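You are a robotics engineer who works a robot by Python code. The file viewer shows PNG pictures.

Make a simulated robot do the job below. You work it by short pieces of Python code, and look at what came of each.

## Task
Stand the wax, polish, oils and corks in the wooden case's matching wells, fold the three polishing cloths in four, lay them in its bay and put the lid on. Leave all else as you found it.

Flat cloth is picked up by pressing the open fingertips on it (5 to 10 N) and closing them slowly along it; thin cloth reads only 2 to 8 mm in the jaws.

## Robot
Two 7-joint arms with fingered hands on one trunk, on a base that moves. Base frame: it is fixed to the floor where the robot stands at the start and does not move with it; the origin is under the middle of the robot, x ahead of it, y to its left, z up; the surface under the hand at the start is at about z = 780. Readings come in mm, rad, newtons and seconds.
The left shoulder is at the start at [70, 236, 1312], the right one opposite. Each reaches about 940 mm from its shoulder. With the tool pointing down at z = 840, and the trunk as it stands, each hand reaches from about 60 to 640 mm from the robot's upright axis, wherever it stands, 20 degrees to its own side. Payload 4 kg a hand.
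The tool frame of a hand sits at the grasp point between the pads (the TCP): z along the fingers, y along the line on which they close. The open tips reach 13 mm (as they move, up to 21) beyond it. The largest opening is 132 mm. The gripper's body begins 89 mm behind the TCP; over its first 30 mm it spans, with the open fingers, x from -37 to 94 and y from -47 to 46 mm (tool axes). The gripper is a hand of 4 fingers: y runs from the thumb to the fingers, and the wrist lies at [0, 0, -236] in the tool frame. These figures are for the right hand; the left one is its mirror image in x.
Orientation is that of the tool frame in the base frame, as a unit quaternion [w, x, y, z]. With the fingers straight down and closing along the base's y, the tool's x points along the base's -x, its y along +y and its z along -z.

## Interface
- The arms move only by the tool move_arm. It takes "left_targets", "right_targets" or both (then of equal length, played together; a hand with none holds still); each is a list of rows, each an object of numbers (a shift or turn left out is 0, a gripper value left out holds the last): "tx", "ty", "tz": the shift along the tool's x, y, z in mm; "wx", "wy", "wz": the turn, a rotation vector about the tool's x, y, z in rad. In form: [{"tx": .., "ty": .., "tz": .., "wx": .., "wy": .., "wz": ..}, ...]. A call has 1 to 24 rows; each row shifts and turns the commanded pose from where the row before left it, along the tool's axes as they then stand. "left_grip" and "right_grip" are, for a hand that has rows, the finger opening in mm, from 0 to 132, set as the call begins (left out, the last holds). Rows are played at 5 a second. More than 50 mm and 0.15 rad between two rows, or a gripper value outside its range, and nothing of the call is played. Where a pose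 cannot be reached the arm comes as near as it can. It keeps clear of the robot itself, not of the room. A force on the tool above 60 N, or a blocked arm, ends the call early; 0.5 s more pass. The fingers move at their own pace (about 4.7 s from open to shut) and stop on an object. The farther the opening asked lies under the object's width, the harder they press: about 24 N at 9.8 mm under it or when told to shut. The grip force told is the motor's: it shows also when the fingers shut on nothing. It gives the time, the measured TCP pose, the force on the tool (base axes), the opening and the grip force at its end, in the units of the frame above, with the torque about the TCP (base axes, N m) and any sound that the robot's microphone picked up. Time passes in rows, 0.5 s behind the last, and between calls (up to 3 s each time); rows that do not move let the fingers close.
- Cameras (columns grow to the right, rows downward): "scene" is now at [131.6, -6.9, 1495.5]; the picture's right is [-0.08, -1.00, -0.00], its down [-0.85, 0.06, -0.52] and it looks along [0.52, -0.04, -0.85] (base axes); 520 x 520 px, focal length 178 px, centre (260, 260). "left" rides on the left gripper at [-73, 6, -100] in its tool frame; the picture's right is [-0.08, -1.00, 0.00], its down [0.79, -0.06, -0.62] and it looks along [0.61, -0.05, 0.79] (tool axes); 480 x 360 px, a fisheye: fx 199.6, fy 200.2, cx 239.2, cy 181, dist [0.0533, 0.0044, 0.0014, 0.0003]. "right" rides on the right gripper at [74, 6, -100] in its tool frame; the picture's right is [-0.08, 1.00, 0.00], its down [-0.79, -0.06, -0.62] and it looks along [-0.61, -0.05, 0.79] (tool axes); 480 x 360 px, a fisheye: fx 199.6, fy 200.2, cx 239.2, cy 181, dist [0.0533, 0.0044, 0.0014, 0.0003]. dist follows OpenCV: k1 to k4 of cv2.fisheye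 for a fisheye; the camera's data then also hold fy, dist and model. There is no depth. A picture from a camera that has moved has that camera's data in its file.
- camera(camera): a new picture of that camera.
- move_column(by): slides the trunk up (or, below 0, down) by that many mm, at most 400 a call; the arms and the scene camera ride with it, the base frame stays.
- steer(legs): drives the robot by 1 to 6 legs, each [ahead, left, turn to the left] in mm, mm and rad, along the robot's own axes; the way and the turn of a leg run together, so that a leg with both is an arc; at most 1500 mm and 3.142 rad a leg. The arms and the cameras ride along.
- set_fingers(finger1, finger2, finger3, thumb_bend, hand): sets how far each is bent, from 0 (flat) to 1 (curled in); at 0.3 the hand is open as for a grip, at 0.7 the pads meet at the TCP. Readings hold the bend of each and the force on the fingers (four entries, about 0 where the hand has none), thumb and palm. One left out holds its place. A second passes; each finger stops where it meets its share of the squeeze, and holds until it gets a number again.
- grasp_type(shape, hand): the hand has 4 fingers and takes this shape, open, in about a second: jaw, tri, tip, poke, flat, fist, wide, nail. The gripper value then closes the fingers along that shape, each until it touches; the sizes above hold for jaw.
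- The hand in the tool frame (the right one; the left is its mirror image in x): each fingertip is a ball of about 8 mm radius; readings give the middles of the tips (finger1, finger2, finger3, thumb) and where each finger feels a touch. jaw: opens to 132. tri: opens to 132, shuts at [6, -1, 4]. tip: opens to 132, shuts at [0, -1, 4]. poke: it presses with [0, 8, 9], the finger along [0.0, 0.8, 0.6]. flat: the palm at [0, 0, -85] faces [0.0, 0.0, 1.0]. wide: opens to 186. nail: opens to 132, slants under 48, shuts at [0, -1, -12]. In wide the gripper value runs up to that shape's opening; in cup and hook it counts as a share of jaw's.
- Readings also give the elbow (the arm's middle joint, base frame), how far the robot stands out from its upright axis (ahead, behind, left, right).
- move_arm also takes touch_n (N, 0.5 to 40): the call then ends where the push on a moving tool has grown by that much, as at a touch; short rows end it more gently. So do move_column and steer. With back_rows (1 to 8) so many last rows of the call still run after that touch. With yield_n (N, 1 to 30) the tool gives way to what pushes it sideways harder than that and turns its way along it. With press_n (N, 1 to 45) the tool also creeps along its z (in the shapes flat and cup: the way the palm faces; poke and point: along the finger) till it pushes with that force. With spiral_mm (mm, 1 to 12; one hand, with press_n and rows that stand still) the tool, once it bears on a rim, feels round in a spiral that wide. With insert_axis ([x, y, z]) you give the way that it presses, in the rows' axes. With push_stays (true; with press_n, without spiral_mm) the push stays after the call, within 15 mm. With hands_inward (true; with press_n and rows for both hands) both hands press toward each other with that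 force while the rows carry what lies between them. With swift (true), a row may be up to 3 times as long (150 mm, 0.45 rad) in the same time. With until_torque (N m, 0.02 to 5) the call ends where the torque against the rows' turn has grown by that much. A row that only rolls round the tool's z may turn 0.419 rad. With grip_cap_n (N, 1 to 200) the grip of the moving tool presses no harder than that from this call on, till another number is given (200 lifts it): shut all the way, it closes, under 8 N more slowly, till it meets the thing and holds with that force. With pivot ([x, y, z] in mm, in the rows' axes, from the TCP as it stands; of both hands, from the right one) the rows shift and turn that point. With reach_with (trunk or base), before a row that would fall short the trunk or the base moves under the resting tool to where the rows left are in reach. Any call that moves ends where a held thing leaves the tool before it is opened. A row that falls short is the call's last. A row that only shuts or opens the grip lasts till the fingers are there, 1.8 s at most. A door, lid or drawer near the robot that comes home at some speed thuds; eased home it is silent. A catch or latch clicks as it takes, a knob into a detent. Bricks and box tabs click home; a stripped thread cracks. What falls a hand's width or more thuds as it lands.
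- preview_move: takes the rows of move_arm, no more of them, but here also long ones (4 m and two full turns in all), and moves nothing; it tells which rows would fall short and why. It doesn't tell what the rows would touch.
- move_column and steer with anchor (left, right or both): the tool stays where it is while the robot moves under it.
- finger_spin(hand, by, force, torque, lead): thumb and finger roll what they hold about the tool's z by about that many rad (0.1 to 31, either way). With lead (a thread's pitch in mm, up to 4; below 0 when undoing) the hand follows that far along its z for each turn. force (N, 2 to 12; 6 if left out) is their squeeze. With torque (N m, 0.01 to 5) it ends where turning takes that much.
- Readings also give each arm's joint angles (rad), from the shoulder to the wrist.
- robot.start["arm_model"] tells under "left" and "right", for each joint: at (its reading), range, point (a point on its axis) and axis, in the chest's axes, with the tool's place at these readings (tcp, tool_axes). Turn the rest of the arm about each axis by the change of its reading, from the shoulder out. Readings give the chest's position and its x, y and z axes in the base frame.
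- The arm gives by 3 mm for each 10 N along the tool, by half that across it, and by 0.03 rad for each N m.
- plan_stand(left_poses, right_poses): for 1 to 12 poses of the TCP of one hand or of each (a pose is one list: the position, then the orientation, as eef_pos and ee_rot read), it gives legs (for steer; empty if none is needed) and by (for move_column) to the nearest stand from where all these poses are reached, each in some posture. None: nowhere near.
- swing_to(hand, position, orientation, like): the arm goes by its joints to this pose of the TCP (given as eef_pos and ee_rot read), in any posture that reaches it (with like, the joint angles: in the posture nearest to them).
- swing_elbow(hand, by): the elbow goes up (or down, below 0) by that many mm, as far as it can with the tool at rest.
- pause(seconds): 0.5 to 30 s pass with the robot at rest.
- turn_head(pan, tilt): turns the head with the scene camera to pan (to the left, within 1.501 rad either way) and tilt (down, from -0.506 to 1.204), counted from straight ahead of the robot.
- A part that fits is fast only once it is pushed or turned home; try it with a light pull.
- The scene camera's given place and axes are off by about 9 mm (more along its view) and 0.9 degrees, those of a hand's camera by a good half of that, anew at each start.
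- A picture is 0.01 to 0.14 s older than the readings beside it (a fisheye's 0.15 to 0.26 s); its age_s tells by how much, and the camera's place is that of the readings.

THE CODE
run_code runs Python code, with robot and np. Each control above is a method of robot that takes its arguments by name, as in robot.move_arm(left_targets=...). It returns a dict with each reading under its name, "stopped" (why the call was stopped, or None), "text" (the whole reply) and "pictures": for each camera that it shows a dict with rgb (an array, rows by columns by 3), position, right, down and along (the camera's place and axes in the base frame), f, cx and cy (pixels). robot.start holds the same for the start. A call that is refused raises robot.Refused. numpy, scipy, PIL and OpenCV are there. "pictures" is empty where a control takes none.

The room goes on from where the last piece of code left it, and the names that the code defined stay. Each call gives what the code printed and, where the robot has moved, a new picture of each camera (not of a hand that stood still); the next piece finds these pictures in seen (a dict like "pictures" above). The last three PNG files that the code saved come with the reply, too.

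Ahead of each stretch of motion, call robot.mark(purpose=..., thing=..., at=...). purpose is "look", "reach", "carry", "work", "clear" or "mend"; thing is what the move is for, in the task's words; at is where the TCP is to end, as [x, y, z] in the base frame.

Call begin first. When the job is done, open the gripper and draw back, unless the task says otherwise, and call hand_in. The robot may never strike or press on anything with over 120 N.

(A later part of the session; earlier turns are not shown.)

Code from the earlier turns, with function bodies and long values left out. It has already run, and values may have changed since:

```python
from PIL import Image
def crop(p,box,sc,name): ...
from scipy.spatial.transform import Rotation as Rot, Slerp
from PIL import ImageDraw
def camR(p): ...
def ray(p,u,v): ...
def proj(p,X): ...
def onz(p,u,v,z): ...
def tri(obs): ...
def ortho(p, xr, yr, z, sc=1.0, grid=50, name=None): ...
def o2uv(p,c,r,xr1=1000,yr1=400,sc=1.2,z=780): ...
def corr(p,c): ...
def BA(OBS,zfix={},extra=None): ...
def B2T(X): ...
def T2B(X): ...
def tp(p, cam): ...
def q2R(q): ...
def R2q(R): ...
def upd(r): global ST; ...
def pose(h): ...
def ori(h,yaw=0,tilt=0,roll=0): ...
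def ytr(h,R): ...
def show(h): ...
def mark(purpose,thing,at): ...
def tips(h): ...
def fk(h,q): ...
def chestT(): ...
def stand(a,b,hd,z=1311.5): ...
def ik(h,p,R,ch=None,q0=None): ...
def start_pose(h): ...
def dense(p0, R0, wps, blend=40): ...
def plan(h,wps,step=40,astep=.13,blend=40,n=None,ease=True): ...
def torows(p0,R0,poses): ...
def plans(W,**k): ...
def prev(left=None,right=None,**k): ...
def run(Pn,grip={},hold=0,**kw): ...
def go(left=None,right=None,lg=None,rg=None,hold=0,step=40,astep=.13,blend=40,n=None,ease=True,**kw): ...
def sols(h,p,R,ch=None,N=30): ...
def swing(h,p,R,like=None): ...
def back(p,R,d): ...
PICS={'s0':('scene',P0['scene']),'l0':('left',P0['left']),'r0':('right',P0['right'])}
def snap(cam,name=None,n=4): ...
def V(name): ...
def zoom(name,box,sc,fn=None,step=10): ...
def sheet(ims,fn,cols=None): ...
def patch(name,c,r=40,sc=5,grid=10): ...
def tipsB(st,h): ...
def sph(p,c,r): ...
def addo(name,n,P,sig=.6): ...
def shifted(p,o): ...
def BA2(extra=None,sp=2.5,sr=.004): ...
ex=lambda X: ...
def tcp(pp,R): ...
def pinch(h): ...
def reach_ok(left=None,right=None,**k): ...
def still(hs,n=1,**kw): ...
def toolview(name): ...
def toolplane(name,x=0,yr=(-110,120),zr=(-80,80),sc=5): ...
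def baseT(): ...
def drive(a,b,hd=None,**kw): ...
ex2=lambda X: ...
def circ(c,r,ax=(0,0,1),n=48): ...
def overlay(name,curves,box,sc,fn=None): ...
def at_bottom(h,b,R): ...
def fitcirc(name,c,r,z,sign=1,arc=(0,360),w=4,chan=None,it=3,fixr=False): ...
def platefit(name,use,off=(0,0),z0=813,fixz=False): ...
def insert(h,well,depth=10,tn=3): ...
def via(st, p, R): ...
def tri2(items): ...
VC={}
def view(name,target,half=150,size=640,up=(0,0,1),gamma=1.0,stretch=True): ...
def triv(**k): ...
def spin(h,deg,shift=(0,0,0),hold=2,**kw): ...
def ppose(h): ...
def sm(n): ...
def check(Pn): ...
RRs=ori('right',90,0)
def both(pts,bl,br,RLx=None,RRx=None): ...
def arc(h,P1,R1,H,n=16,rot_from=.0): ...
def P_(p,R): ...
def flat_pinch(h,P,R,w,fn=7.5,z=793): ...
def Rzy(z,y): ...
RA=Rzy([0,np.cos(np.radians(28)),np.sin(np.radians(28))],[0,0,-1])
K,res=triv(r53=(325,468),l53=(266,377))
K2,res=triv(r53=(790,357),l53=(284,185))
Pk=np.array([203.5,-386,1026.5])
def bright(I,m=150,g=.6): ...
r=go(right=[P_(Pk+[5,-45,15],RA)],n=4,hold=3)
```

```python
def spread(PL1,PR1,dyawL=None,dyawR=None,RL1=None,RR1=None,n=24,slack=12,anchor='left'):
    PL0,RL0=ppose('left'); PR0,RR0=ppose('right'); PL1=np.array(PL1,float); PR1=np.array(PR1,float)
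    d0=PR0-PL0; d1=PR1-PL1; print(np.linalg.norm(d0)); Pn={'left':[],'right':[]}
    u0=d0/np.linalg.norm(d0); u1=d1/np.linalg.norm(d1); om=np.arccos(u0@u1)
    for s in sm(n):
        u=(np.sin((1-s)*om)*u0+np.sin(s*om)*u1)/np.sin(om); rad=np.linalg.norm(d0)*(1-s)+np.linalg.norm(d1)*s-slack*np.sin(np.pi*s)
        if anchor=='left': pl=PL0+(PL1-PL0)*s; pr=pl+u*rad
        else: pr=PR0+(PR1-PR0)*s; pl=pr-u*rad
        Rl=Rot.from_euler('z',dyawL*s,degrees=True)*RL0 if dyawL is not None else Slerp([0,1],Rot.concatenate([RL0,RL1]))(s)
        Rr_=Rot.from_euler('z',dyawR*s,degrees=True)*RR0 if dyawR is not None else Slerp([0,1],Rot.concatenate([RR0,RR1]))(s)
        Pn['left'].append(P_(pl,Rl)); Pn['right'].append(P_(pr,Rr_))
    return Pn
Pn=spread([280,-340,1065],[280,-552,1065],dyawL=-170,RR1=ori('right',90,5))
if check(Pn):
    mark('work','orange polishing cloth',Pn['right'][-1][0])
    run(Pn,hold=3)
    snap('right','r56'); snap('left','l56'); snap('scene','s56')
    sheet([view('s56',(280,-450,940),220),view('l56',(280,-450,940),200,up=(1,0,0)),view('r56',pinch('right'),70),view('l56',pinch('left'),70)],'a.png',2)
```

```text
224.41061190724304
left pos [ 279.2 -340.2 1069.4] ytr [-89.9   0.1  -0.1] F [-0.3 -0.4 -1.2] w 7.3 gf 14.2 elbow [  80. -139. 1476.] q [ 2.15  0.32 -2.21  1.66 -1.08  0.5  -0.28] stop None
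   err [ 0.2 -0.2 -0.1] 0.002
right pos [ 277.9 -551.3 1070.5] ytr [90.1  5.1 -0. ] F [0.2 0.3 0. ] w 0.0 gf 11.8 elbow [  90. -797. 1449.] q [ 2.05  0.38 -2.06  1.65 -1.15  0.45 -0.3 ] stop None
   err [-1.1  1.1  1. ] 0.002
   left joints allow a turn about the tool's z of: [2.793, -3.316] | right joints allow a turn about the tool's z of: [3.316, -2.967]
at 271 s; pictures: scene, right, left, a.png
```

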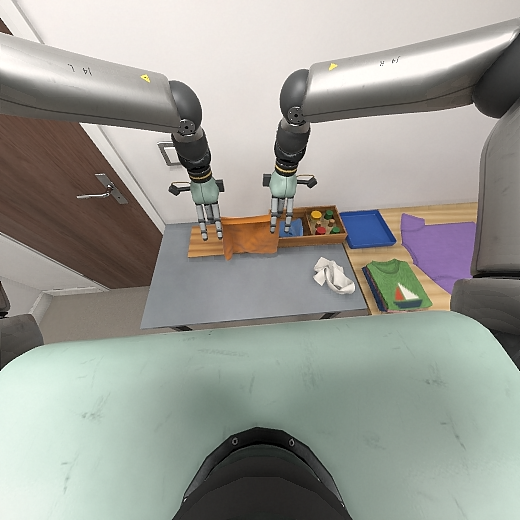

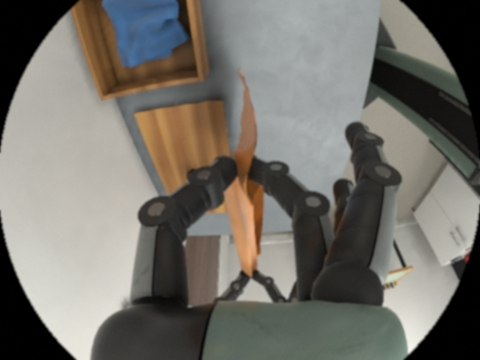

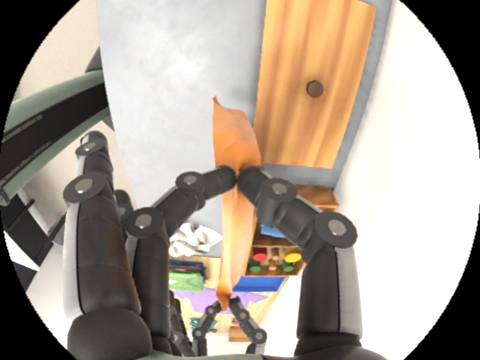

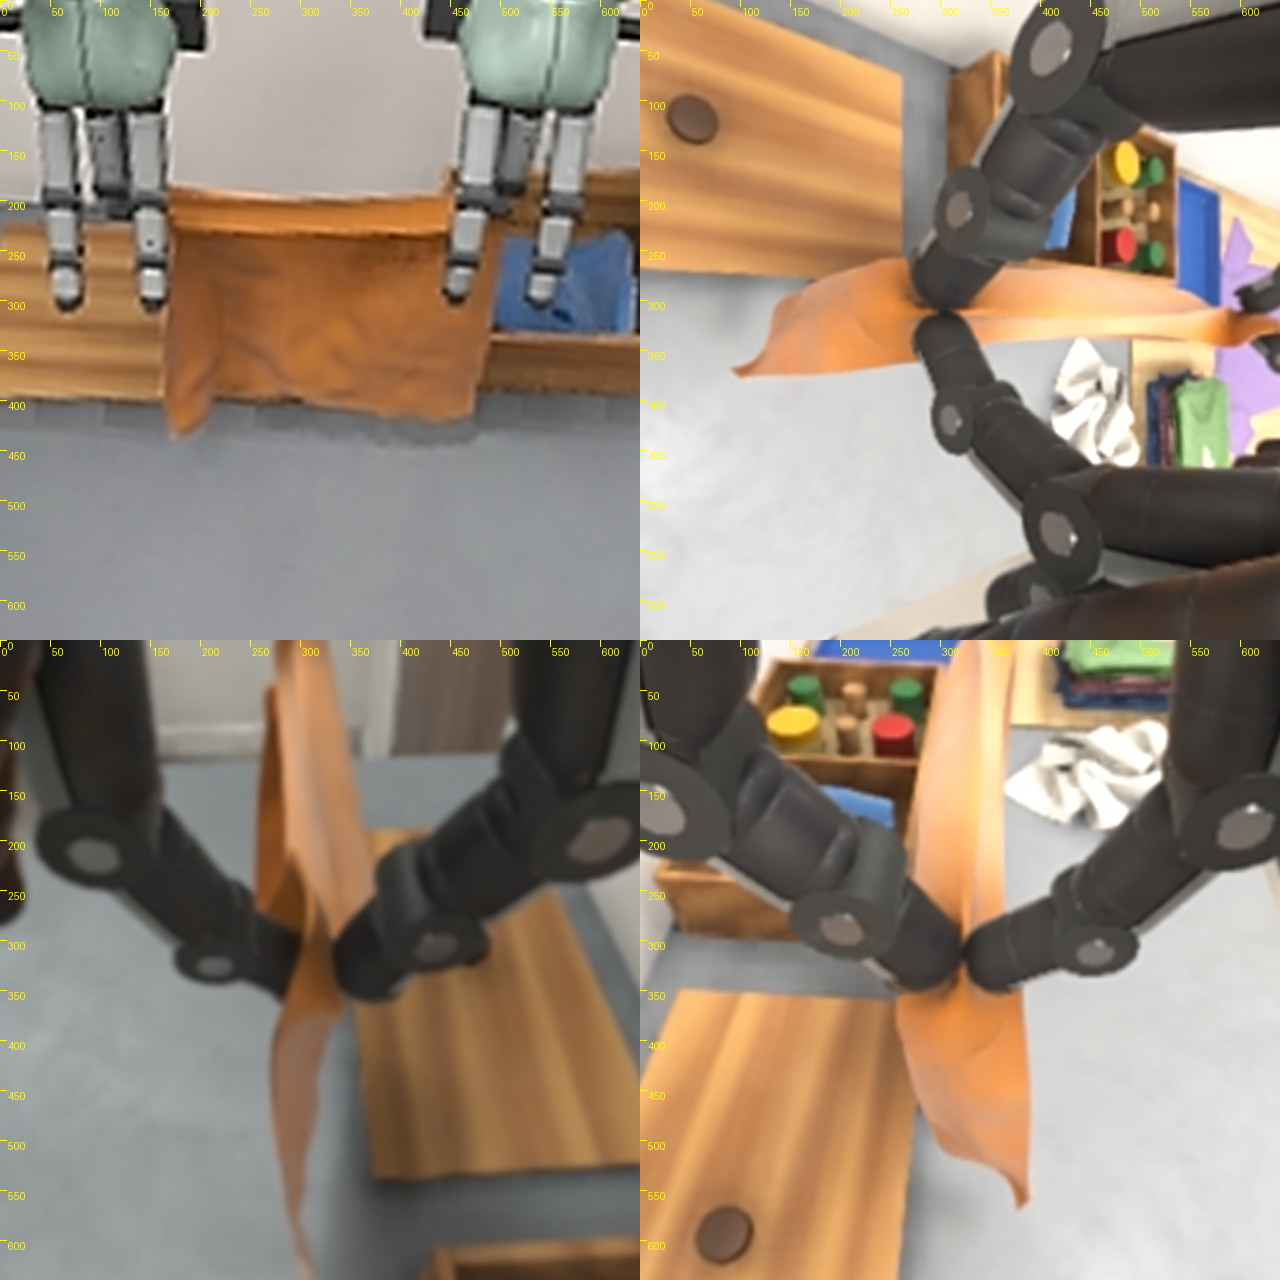

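```python
W=both([(292,1030),(135,885),(45,822),(-5,806)],-340,-554)
if reach_ok(**W,step=22):
    mark('work','orange polishing cloth',W['right'][-1][0])
    go(**W,step=22,hold=2)
    snap('right','r57'); snap('left','l57'); snap('scene','s57')
    sheet([ortho(V(n),(-60,280),(-620,-260),782,1.8,20) for n in ['l57','r57','s57']],'a.png',2)
```

```text
left pos [  -5.9 -341.   811.5] ytr [-90.1  -0.   -0.2] F [-0.  -0.6 -0.5] w 7.3 gf 14.6 elbow [ 116. -120. 1258.] q [ 1.48  0.37 -2.24  2.26 -1.04 -0.49  0.21] stop None
   err [ 0.1 -1.   1. ] 0.003
right pos [  -6.7 -552.9  811.3] ytr [89.8  0.2  0.1] F [ 0.2  0.8 -0.1] w 0.0 gf 11.8 elbow [ 129. -758. 1270.] q [ 1.52  0.25 -2.27  2.23 -0.99 -0.46  0.3 ] stop None
   err [-0.7  1.1  0.8] 0.005
   left joints allow a turn about the tool's z of: [3.316, -2.793] | right joints allow a turn about the tool's z of: [2.793, -3.316]
at 276 s; pictures: scene, right, left, a.png
```

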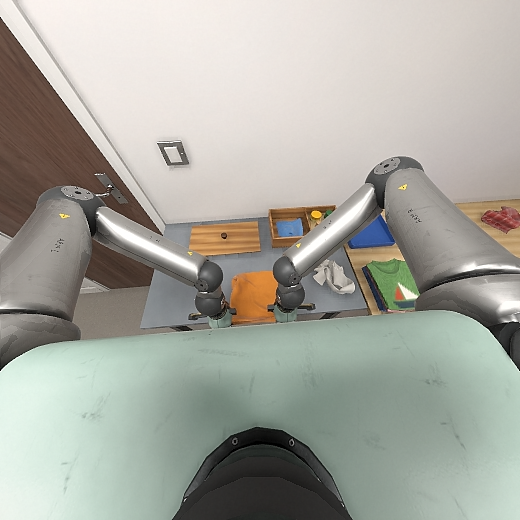

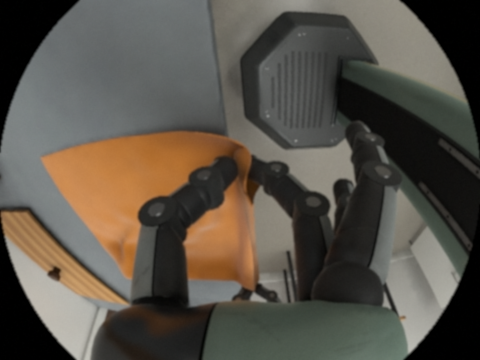

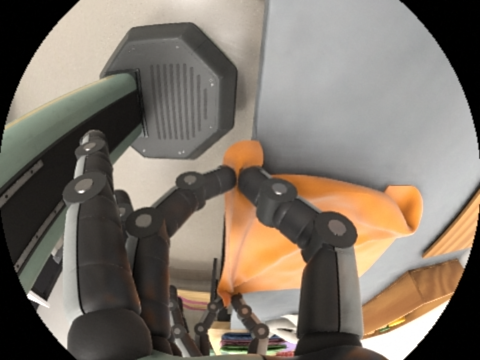

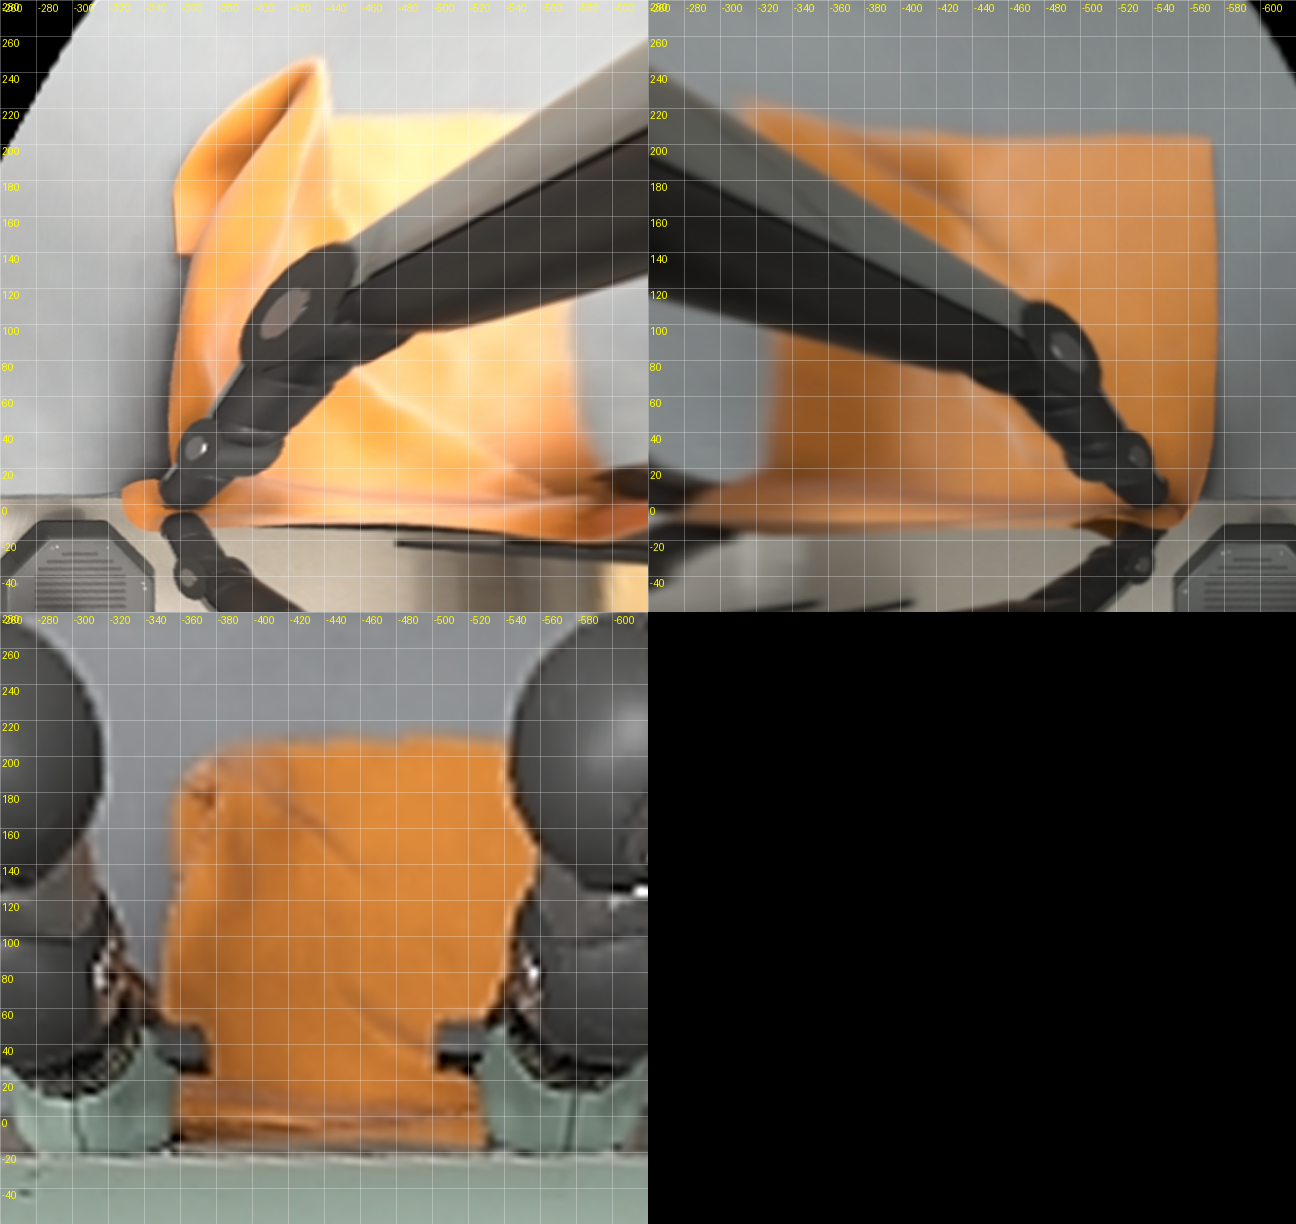

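```python
import inspect
show('left');show('right')
```

```text
left pos [  -5.9 -341.   811.5] ytr [-90.1  -0.   -0.2] F [-0.  -0.6 -0.5] w 7.3 gf 14.6 elbow [ 116. -120. 1258.] q [ 1.48  0.37 -2.24  2.26 -1.04 -0.49  0.21] stop None
right pos [  -6.7 -552.9  811.3] ytr [89.8  0.2  0.1] F [ 0.2  0.8 -0.1] w 0.0 gf 11.8 elbow [ 129. -758. 1270.] q [ 1.52  0.25 -2.27  2.23 -0.99 -0.46  0.3 ] stop None
at 276 s; pictures: none, as the robot has not moved
```

```python
snap('scene','s80');snap('left','l80');snap('right','r80')
ims=[ortho(V(n),(-60,320),(-680,-240),781,sc=1.5,grid=50) for n in ('s80','l80','r80')]
sheet(ims,'o.png',3)
sheet([Image.fromarray(PICS[n][1]['rgb']).resize((960,720)) for n in ('l80','r80')],'h.png',2)
Image.fromarray(PICS['s80'][1]['rgb']).resize((1040,1040)).save('s.png')
```

```text
at 276 s; pictures: o.png, h.png, s.png
```

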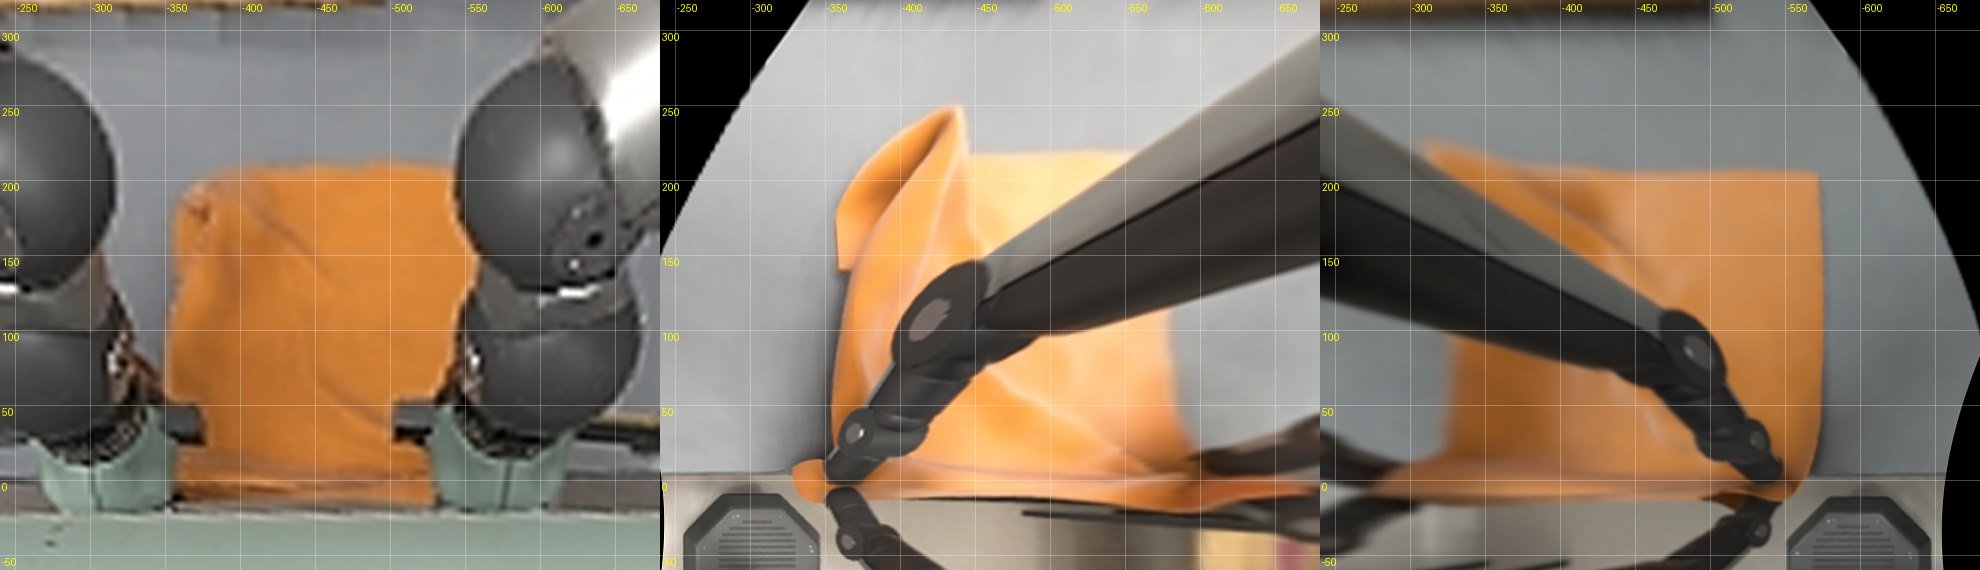

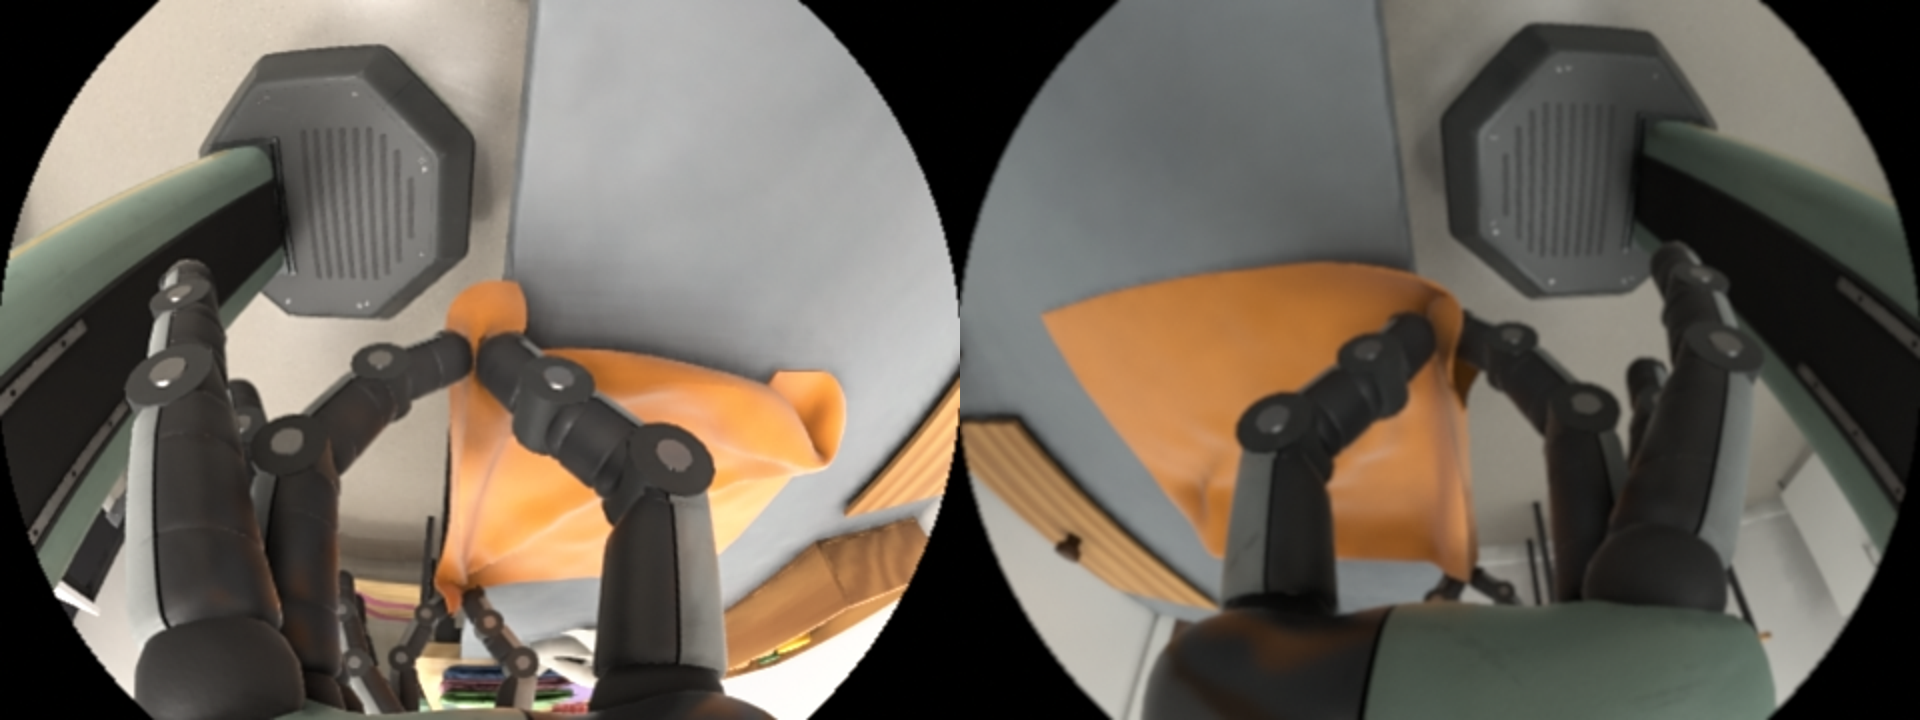

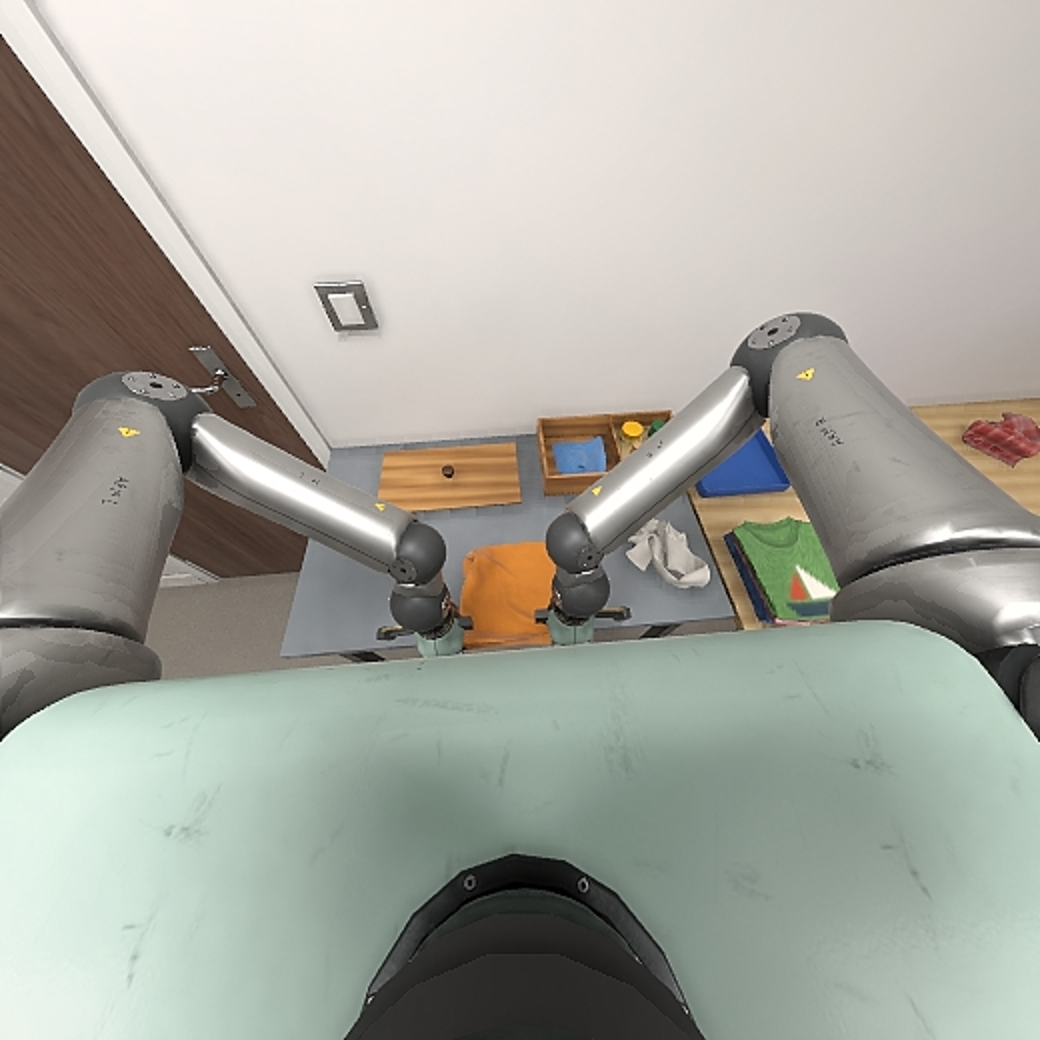

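```python
print([(k,v[0]) for k,v in list(PICS.items())[-16:]])
ks=list(PICS.keys())[-12:-3]
ims=[]
for k in ks:
    I=Image.fromarray(PICS[k][1]['rgb']).resize((640,480) if PICS[k][0]!='scene' else (640,640)).crop((0,0,640,480)); ImageDraw.Draw(I).text((5,5),k,fill='red'); ims.append(I)
sheet(ims,'o.png',3)
```

```text
[('r53', 'right'), ('l53', 'left'), ('s53', 'scene'), ('r54', 'right'), ('l54', 'left'), ('r55', 'right'), ('l55', 'left'), ('r56', 'right'), ('l56', 'left'), ('s56', 'scene'), ('r57', 'right'), ('l57', 'left'), ('s57', 'scene'), ('s80', 'scene'), ('l80', 'left'), ('r80', 'right')]
at 276 s; pictures: o.png
```

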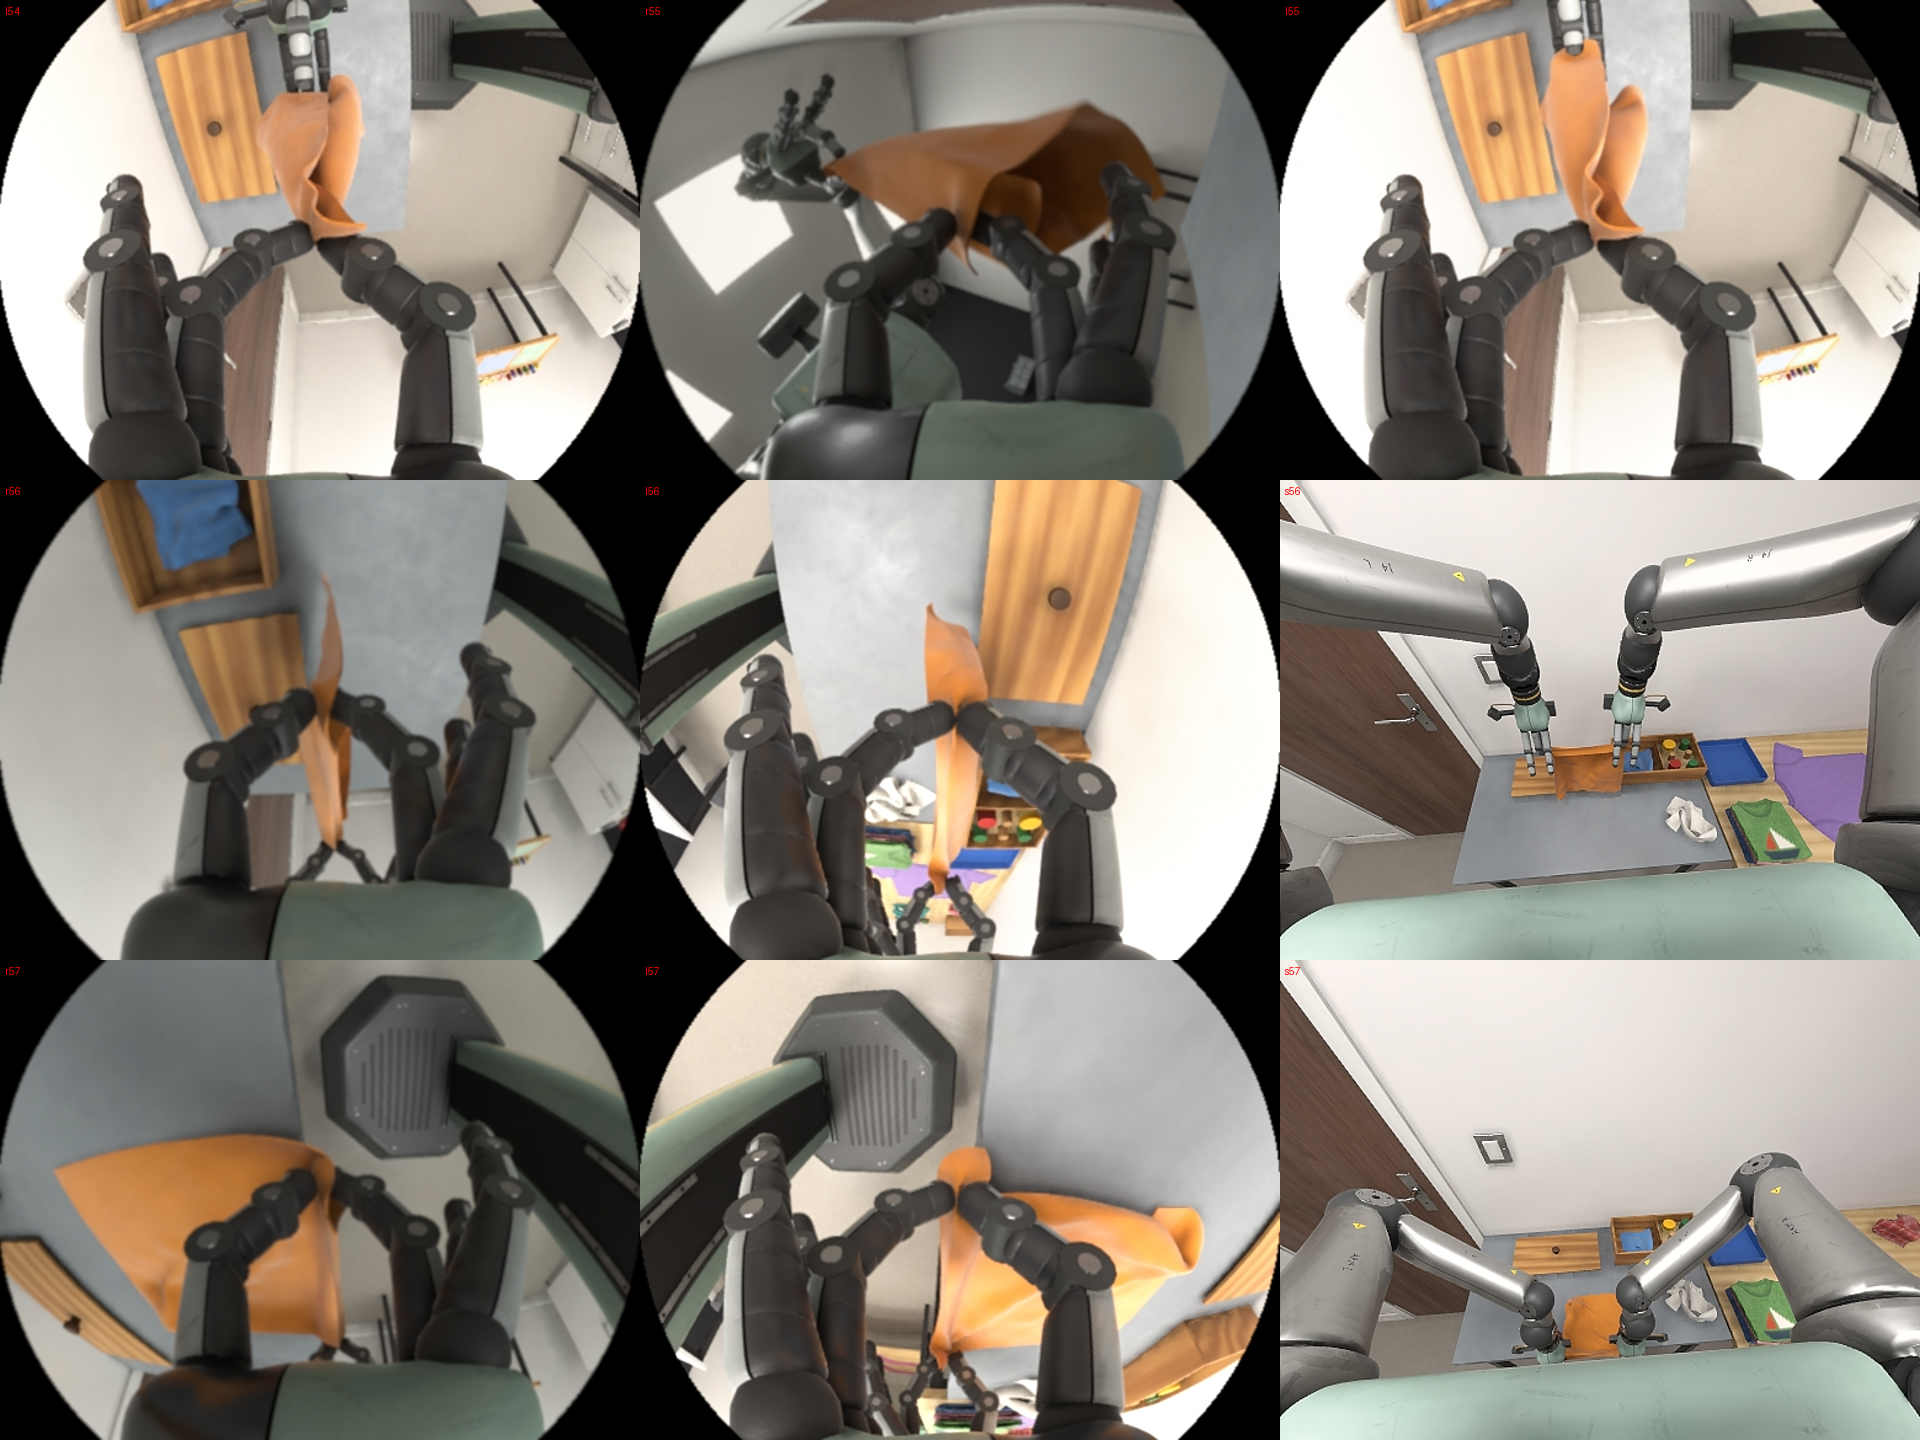

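```python
RLy=ori('left',-112,0)
pts=[(25,850),(130,975),(285,1050)]
Rm=[ori('left',y,0) for y in (-94,-104,-112)]
W=dict(left=[P_([a,-339,z+dz],R) for (a,z),R,dz in zip(pts,Rm,(2,6,10))],right=[P_([a,-554,z],RRs) for a,z in pts])
if reach_ok(**W):
    mark('mend','orange cloth',[285,-339,1060])
    go(**W,hold=4)
    snap('scene','s81');snap('left','l81');snap('right','r81')
    sheet([Image.fromarray(PICS[n][1]['rgb']).resize((960,720)) for n in ('l81','r81')],'h.png',2)
    view('s81',[285,-445,930],half=220).save('s.png')
```

```text
left pos [ 284.9 -339.8 1065. ] ytr [-112.1    0.3    0. ] F [-0.3 -1.2 -1.3] w 7.3 gf 15.1 elbow [  92. -127. 1446.] q [ 2.04  0.36 -2.07  1.6  -1.23  0.43 -0.75] stop None
   err [ 0.8 -1.1  0.5] 0.006
right pos [ 283.8 -553.3 1055.2] ytr [90.2  0.3  0. ] F [ 0.1  1.3 -0.2] w 0.0 gf 11.9 elbow [  99. -770. 1447.] q [ 2.04  0.3  -2.09  1.59 -1.18  0.44 -0.31] stop None
   err [-0.2  0.7  0.7] 0.006
   left joints allow a turn about the tool's z of: [2.443, -3.84] | right joints allow a turn about the tool's z of: [3.316, -2.967]
at 280 s; pictures: scene, right, left, h.png, s.png
```

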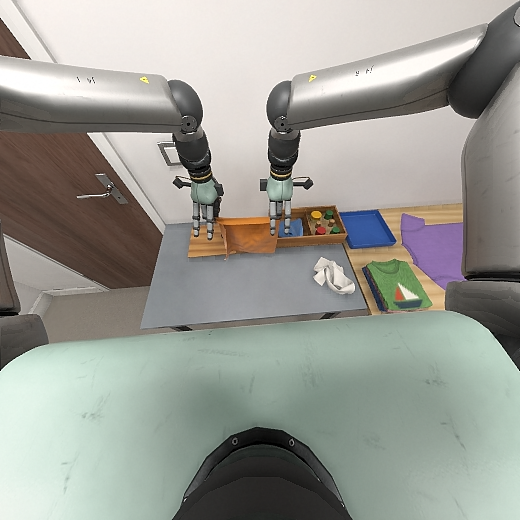

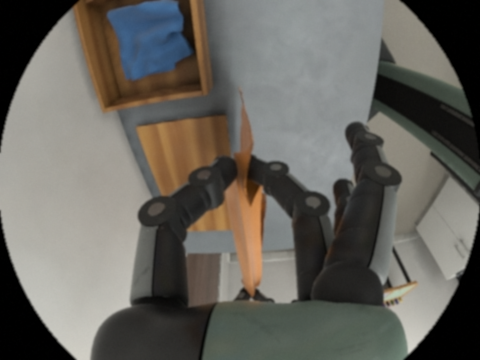

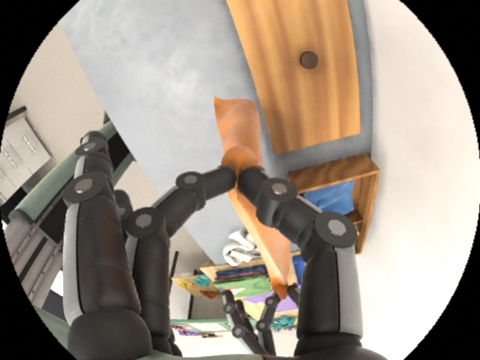

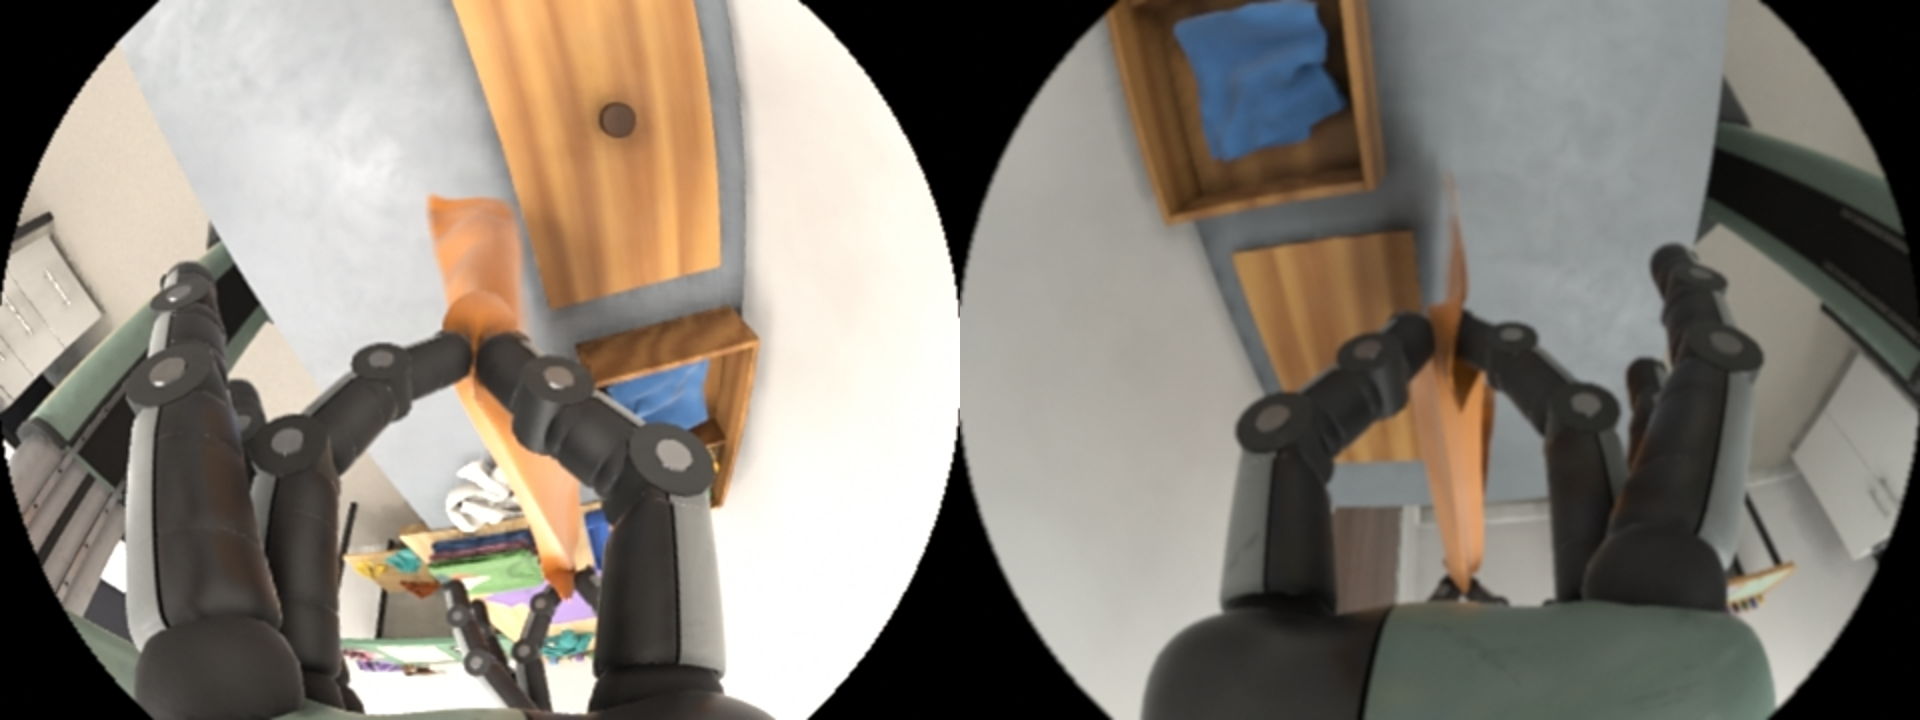

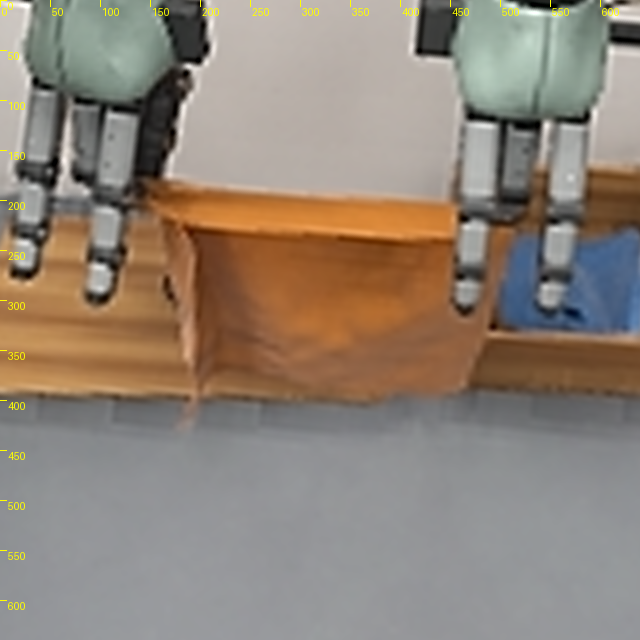

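```python
pts=[(90,1052),(-22,1040),(-22,985),(60,935),(170,862),(250,818),(283,807)]
Rm=[ori('left',y,0) for y in (-100,-90,-90,-90,-90,-90,-90)]
W=dict(left=[P_([a,-339,z],R) for (a,z),R in zip(pts,Rm)],right=[P_([a,-554,z],RRs) for a,z in pts])
W1={h:W[h][:3] for h in W}; W2={h:W[h][3:] for h in W}
if reach_ok(**W):
    mark('carry','orange cloth',[283,-339,811])
    go(**W,hold=2,step=36)
    snap('scene','s82');snap('left','l82');snap('right','r82')
    sheet([Image.fromarray(PICS[n][1]['rgb']).resize((960,720)) for n in ('l82','r82')],'h.png',2)
    sheet([ortho(V(n),(-20,340),(-680,-240),781,sc=1.5,grid=50) for n in ('s82','l82','r82')],'o.png',3)
```

```text
PREVIEW: left hand would fall short: row 7, 8, 9 (row 7: joint 4, 5 at its end (1 is at the shoulder); short by 8.0 mm and 0.017 rad; another posture of the arm reaches the last pose; with reach_with the robot looks for a place from which the rows are in reach)
right hand would fall short: row 8, 9 (row 8: joint 4 at its end (1 is at the shoulder); short by 34.0 mm and 0.0 rad; another posture of the arm reaches the last pose; with reach_with the robot looks for a place from which the rows are in reach)
left fingertips at the last pose, as now bent (base frame): [[619.0, -24.0, 812.0], [701.0, -22.0, 809.0], [636.0, -67.0, 810.0], [717.0, -16.0, 810.0]]
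right fingertips at the last pose, as now bent (base frame): [[709.0, -267.0, 808.0], [769.0, -223.0, 805.0], [694.0, -224.0, 808.0], [784.0, -218.0, 808.0]]
at 281 s; pictures: scene
```

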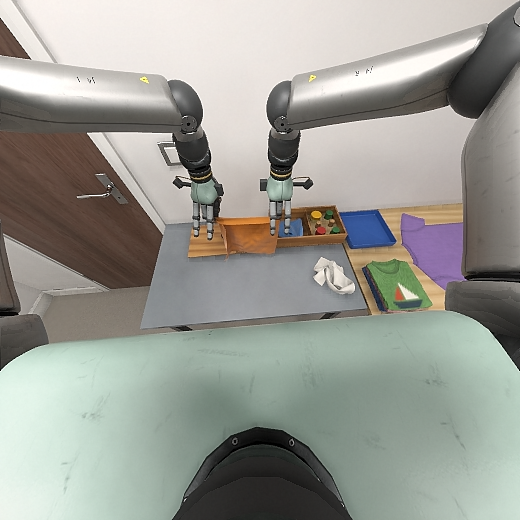

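```python
print(ori('left',-90,0,-18).apply([0,0,1]).round(2), ori('right',90,0,18).apply([0,0,1]).round(2))
def mk(pts,rolls,yl):
    return dict(left=[P_([a,-339,z],ori('left',y,0,-r)) for (a,z),r,y in zip(pts,rolls,yl)],right=[P_([a,-554,z],ori('right',90,0,r)) for (a,z),r in zip(pts,rolls)])
pts=[(90,1048),(-22,1025),(-22,975),(60,930),(170,862),(250,818),(283,807)]
for rolls in ([0]*7,[-8,-14,-12,-6,0,0,0],[8,14,12,6,0,0,0]):
    W=mk(pts,rolls,(-100,-90,-90,-90,-90,-90,-90)); print(rolls,reach_ok(**W))
```

```text
[-0.31 -0.   -0.95] [-0.31  0.   -0.95]
PREVIEW: left hand would fall short: row 7, 8, 9 (row 7: joint 4, 5 at its end (1 is at the shoulder); short by 3.0 mm and 0.0 rad; another posture of the arm reaches the last pose; with reach_with the robot looks for a place from which the rows are in reach)
right hand would fall short: row 8, 9 (row 8: joint 4, 5 at its end (1 is at the shoulder); short by 30.0 mm and 0.0 rad; another posture of the arm reaches the last pose; with reach_with the robot looks for a place from which the rows are in reach)
left fingertips at the last pose, as now bent (base frame): [[619.0, -24.0, 812.0], [700.0, -22.0, 809.0], [636.0, -67.0, 810.0], [717.0, -16.0, 810.0]]
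right fingertips at the last pose, as now bent (base frame): [[709.0, -267.0, 808.0], [769.0, -223.0, 805.0], [693.0, -224.0, 808.0], [784.0, -218.0, 808.0]]
[0, 0, 0, 0, 0, 0, 0] False
PREVIEW: left hand would fall short: row 6, 7, 8, 9 (row 6: joint 4, 5 at its end (1 is at the shoulder); short by 5.0 mm and 0.0 rad; another posture of the arm reaches the last pose; with reach_with the robot looks for a place from which the rows are in reach)
right hand would fall short: row 7, 8, 9 (row 7: joint 4, 5 at its end (1 is at the shoulder); short by 32.0 mm and 0.035 rad; another posture of the arm reaches the last pose; with reach_with the robot looks for a place from which the rows are in reach)
left fingertips at the last pose, as now bent (base frame): [[619.0, -24.0, 812.0], [701.0, -22.0, 809.0], [636.0, -67.0, 810.0], [717.0, -16.0, 810.0]]
right fingertips at the last pose, as now bent (base frame): [[709.0, -267.0, 808.0], [769.0, -223.0, 805.0], [693.0, -224.0, 808.0], [784.0, -218.0, 808.0]]
[-8, -14, -12, -6, 0, 0, 0] False
[8, 14, 12, 6, 0, 0, 0] True
at 281 s; pictures: scene
```

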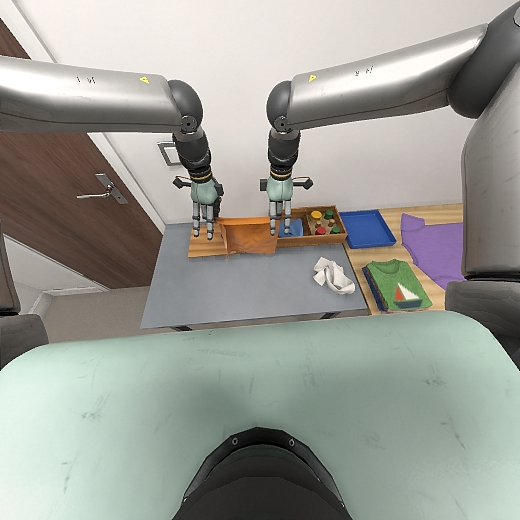

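```python
W=mk(pts,[8,14,14,14,12,12,12],(-100,-90,-90,-90,-90,-90,-90))
if reach_ok(**W):
    mark('carry','orange cloth',[283,-339,811])
    go(**W,hold=2,step=36)
    snap('scene','s82');snap('left','l82');snap('right','r82')
    sheet([Image.fromarray(PICS[n][1]['rgb']).resize((960,720)) for n in ('l82','r82')],'h.png',2)
    sheet([ortho(V(n),(-20,340),(-680,-240),781,sc=1.5,grid=50) for n in ('s82','l82','r82')],'o.png',3)
```

```text
left pos [ 283.2 -340.2  812.2] ytr [-90.1   0.2 -12.3] F [ 0.  0. -1.] w 7.3 gf 15.0 elbow [ 133. -202. 1266.] q [ 1.51  0.14 -2.2   1.04 -1.1   0.43 -0.62] stop None
   err [ 0.2 -1.2  0.6] 0.007
right pos [ 282.1 -552.7  811.9] ytr [89.8  0.1 12.1] F [ 0.   0.4 -0.1] w 0.0 gf 5.8 elbow [ 134. -699. 1265.] q [ 1.5   0.09 -2.2   1.01 -1.09  0.44 -0.57] stop None
   err [-0.8  1.3  0.3] 0.003
   left joints allow a turn about the tool's z of: [2.618, -3.84] | right joints allow a turn about the tool's z of: [3.84, -2.618]
at 287 s; pictures: scene, right, left, h.png, o.png
```

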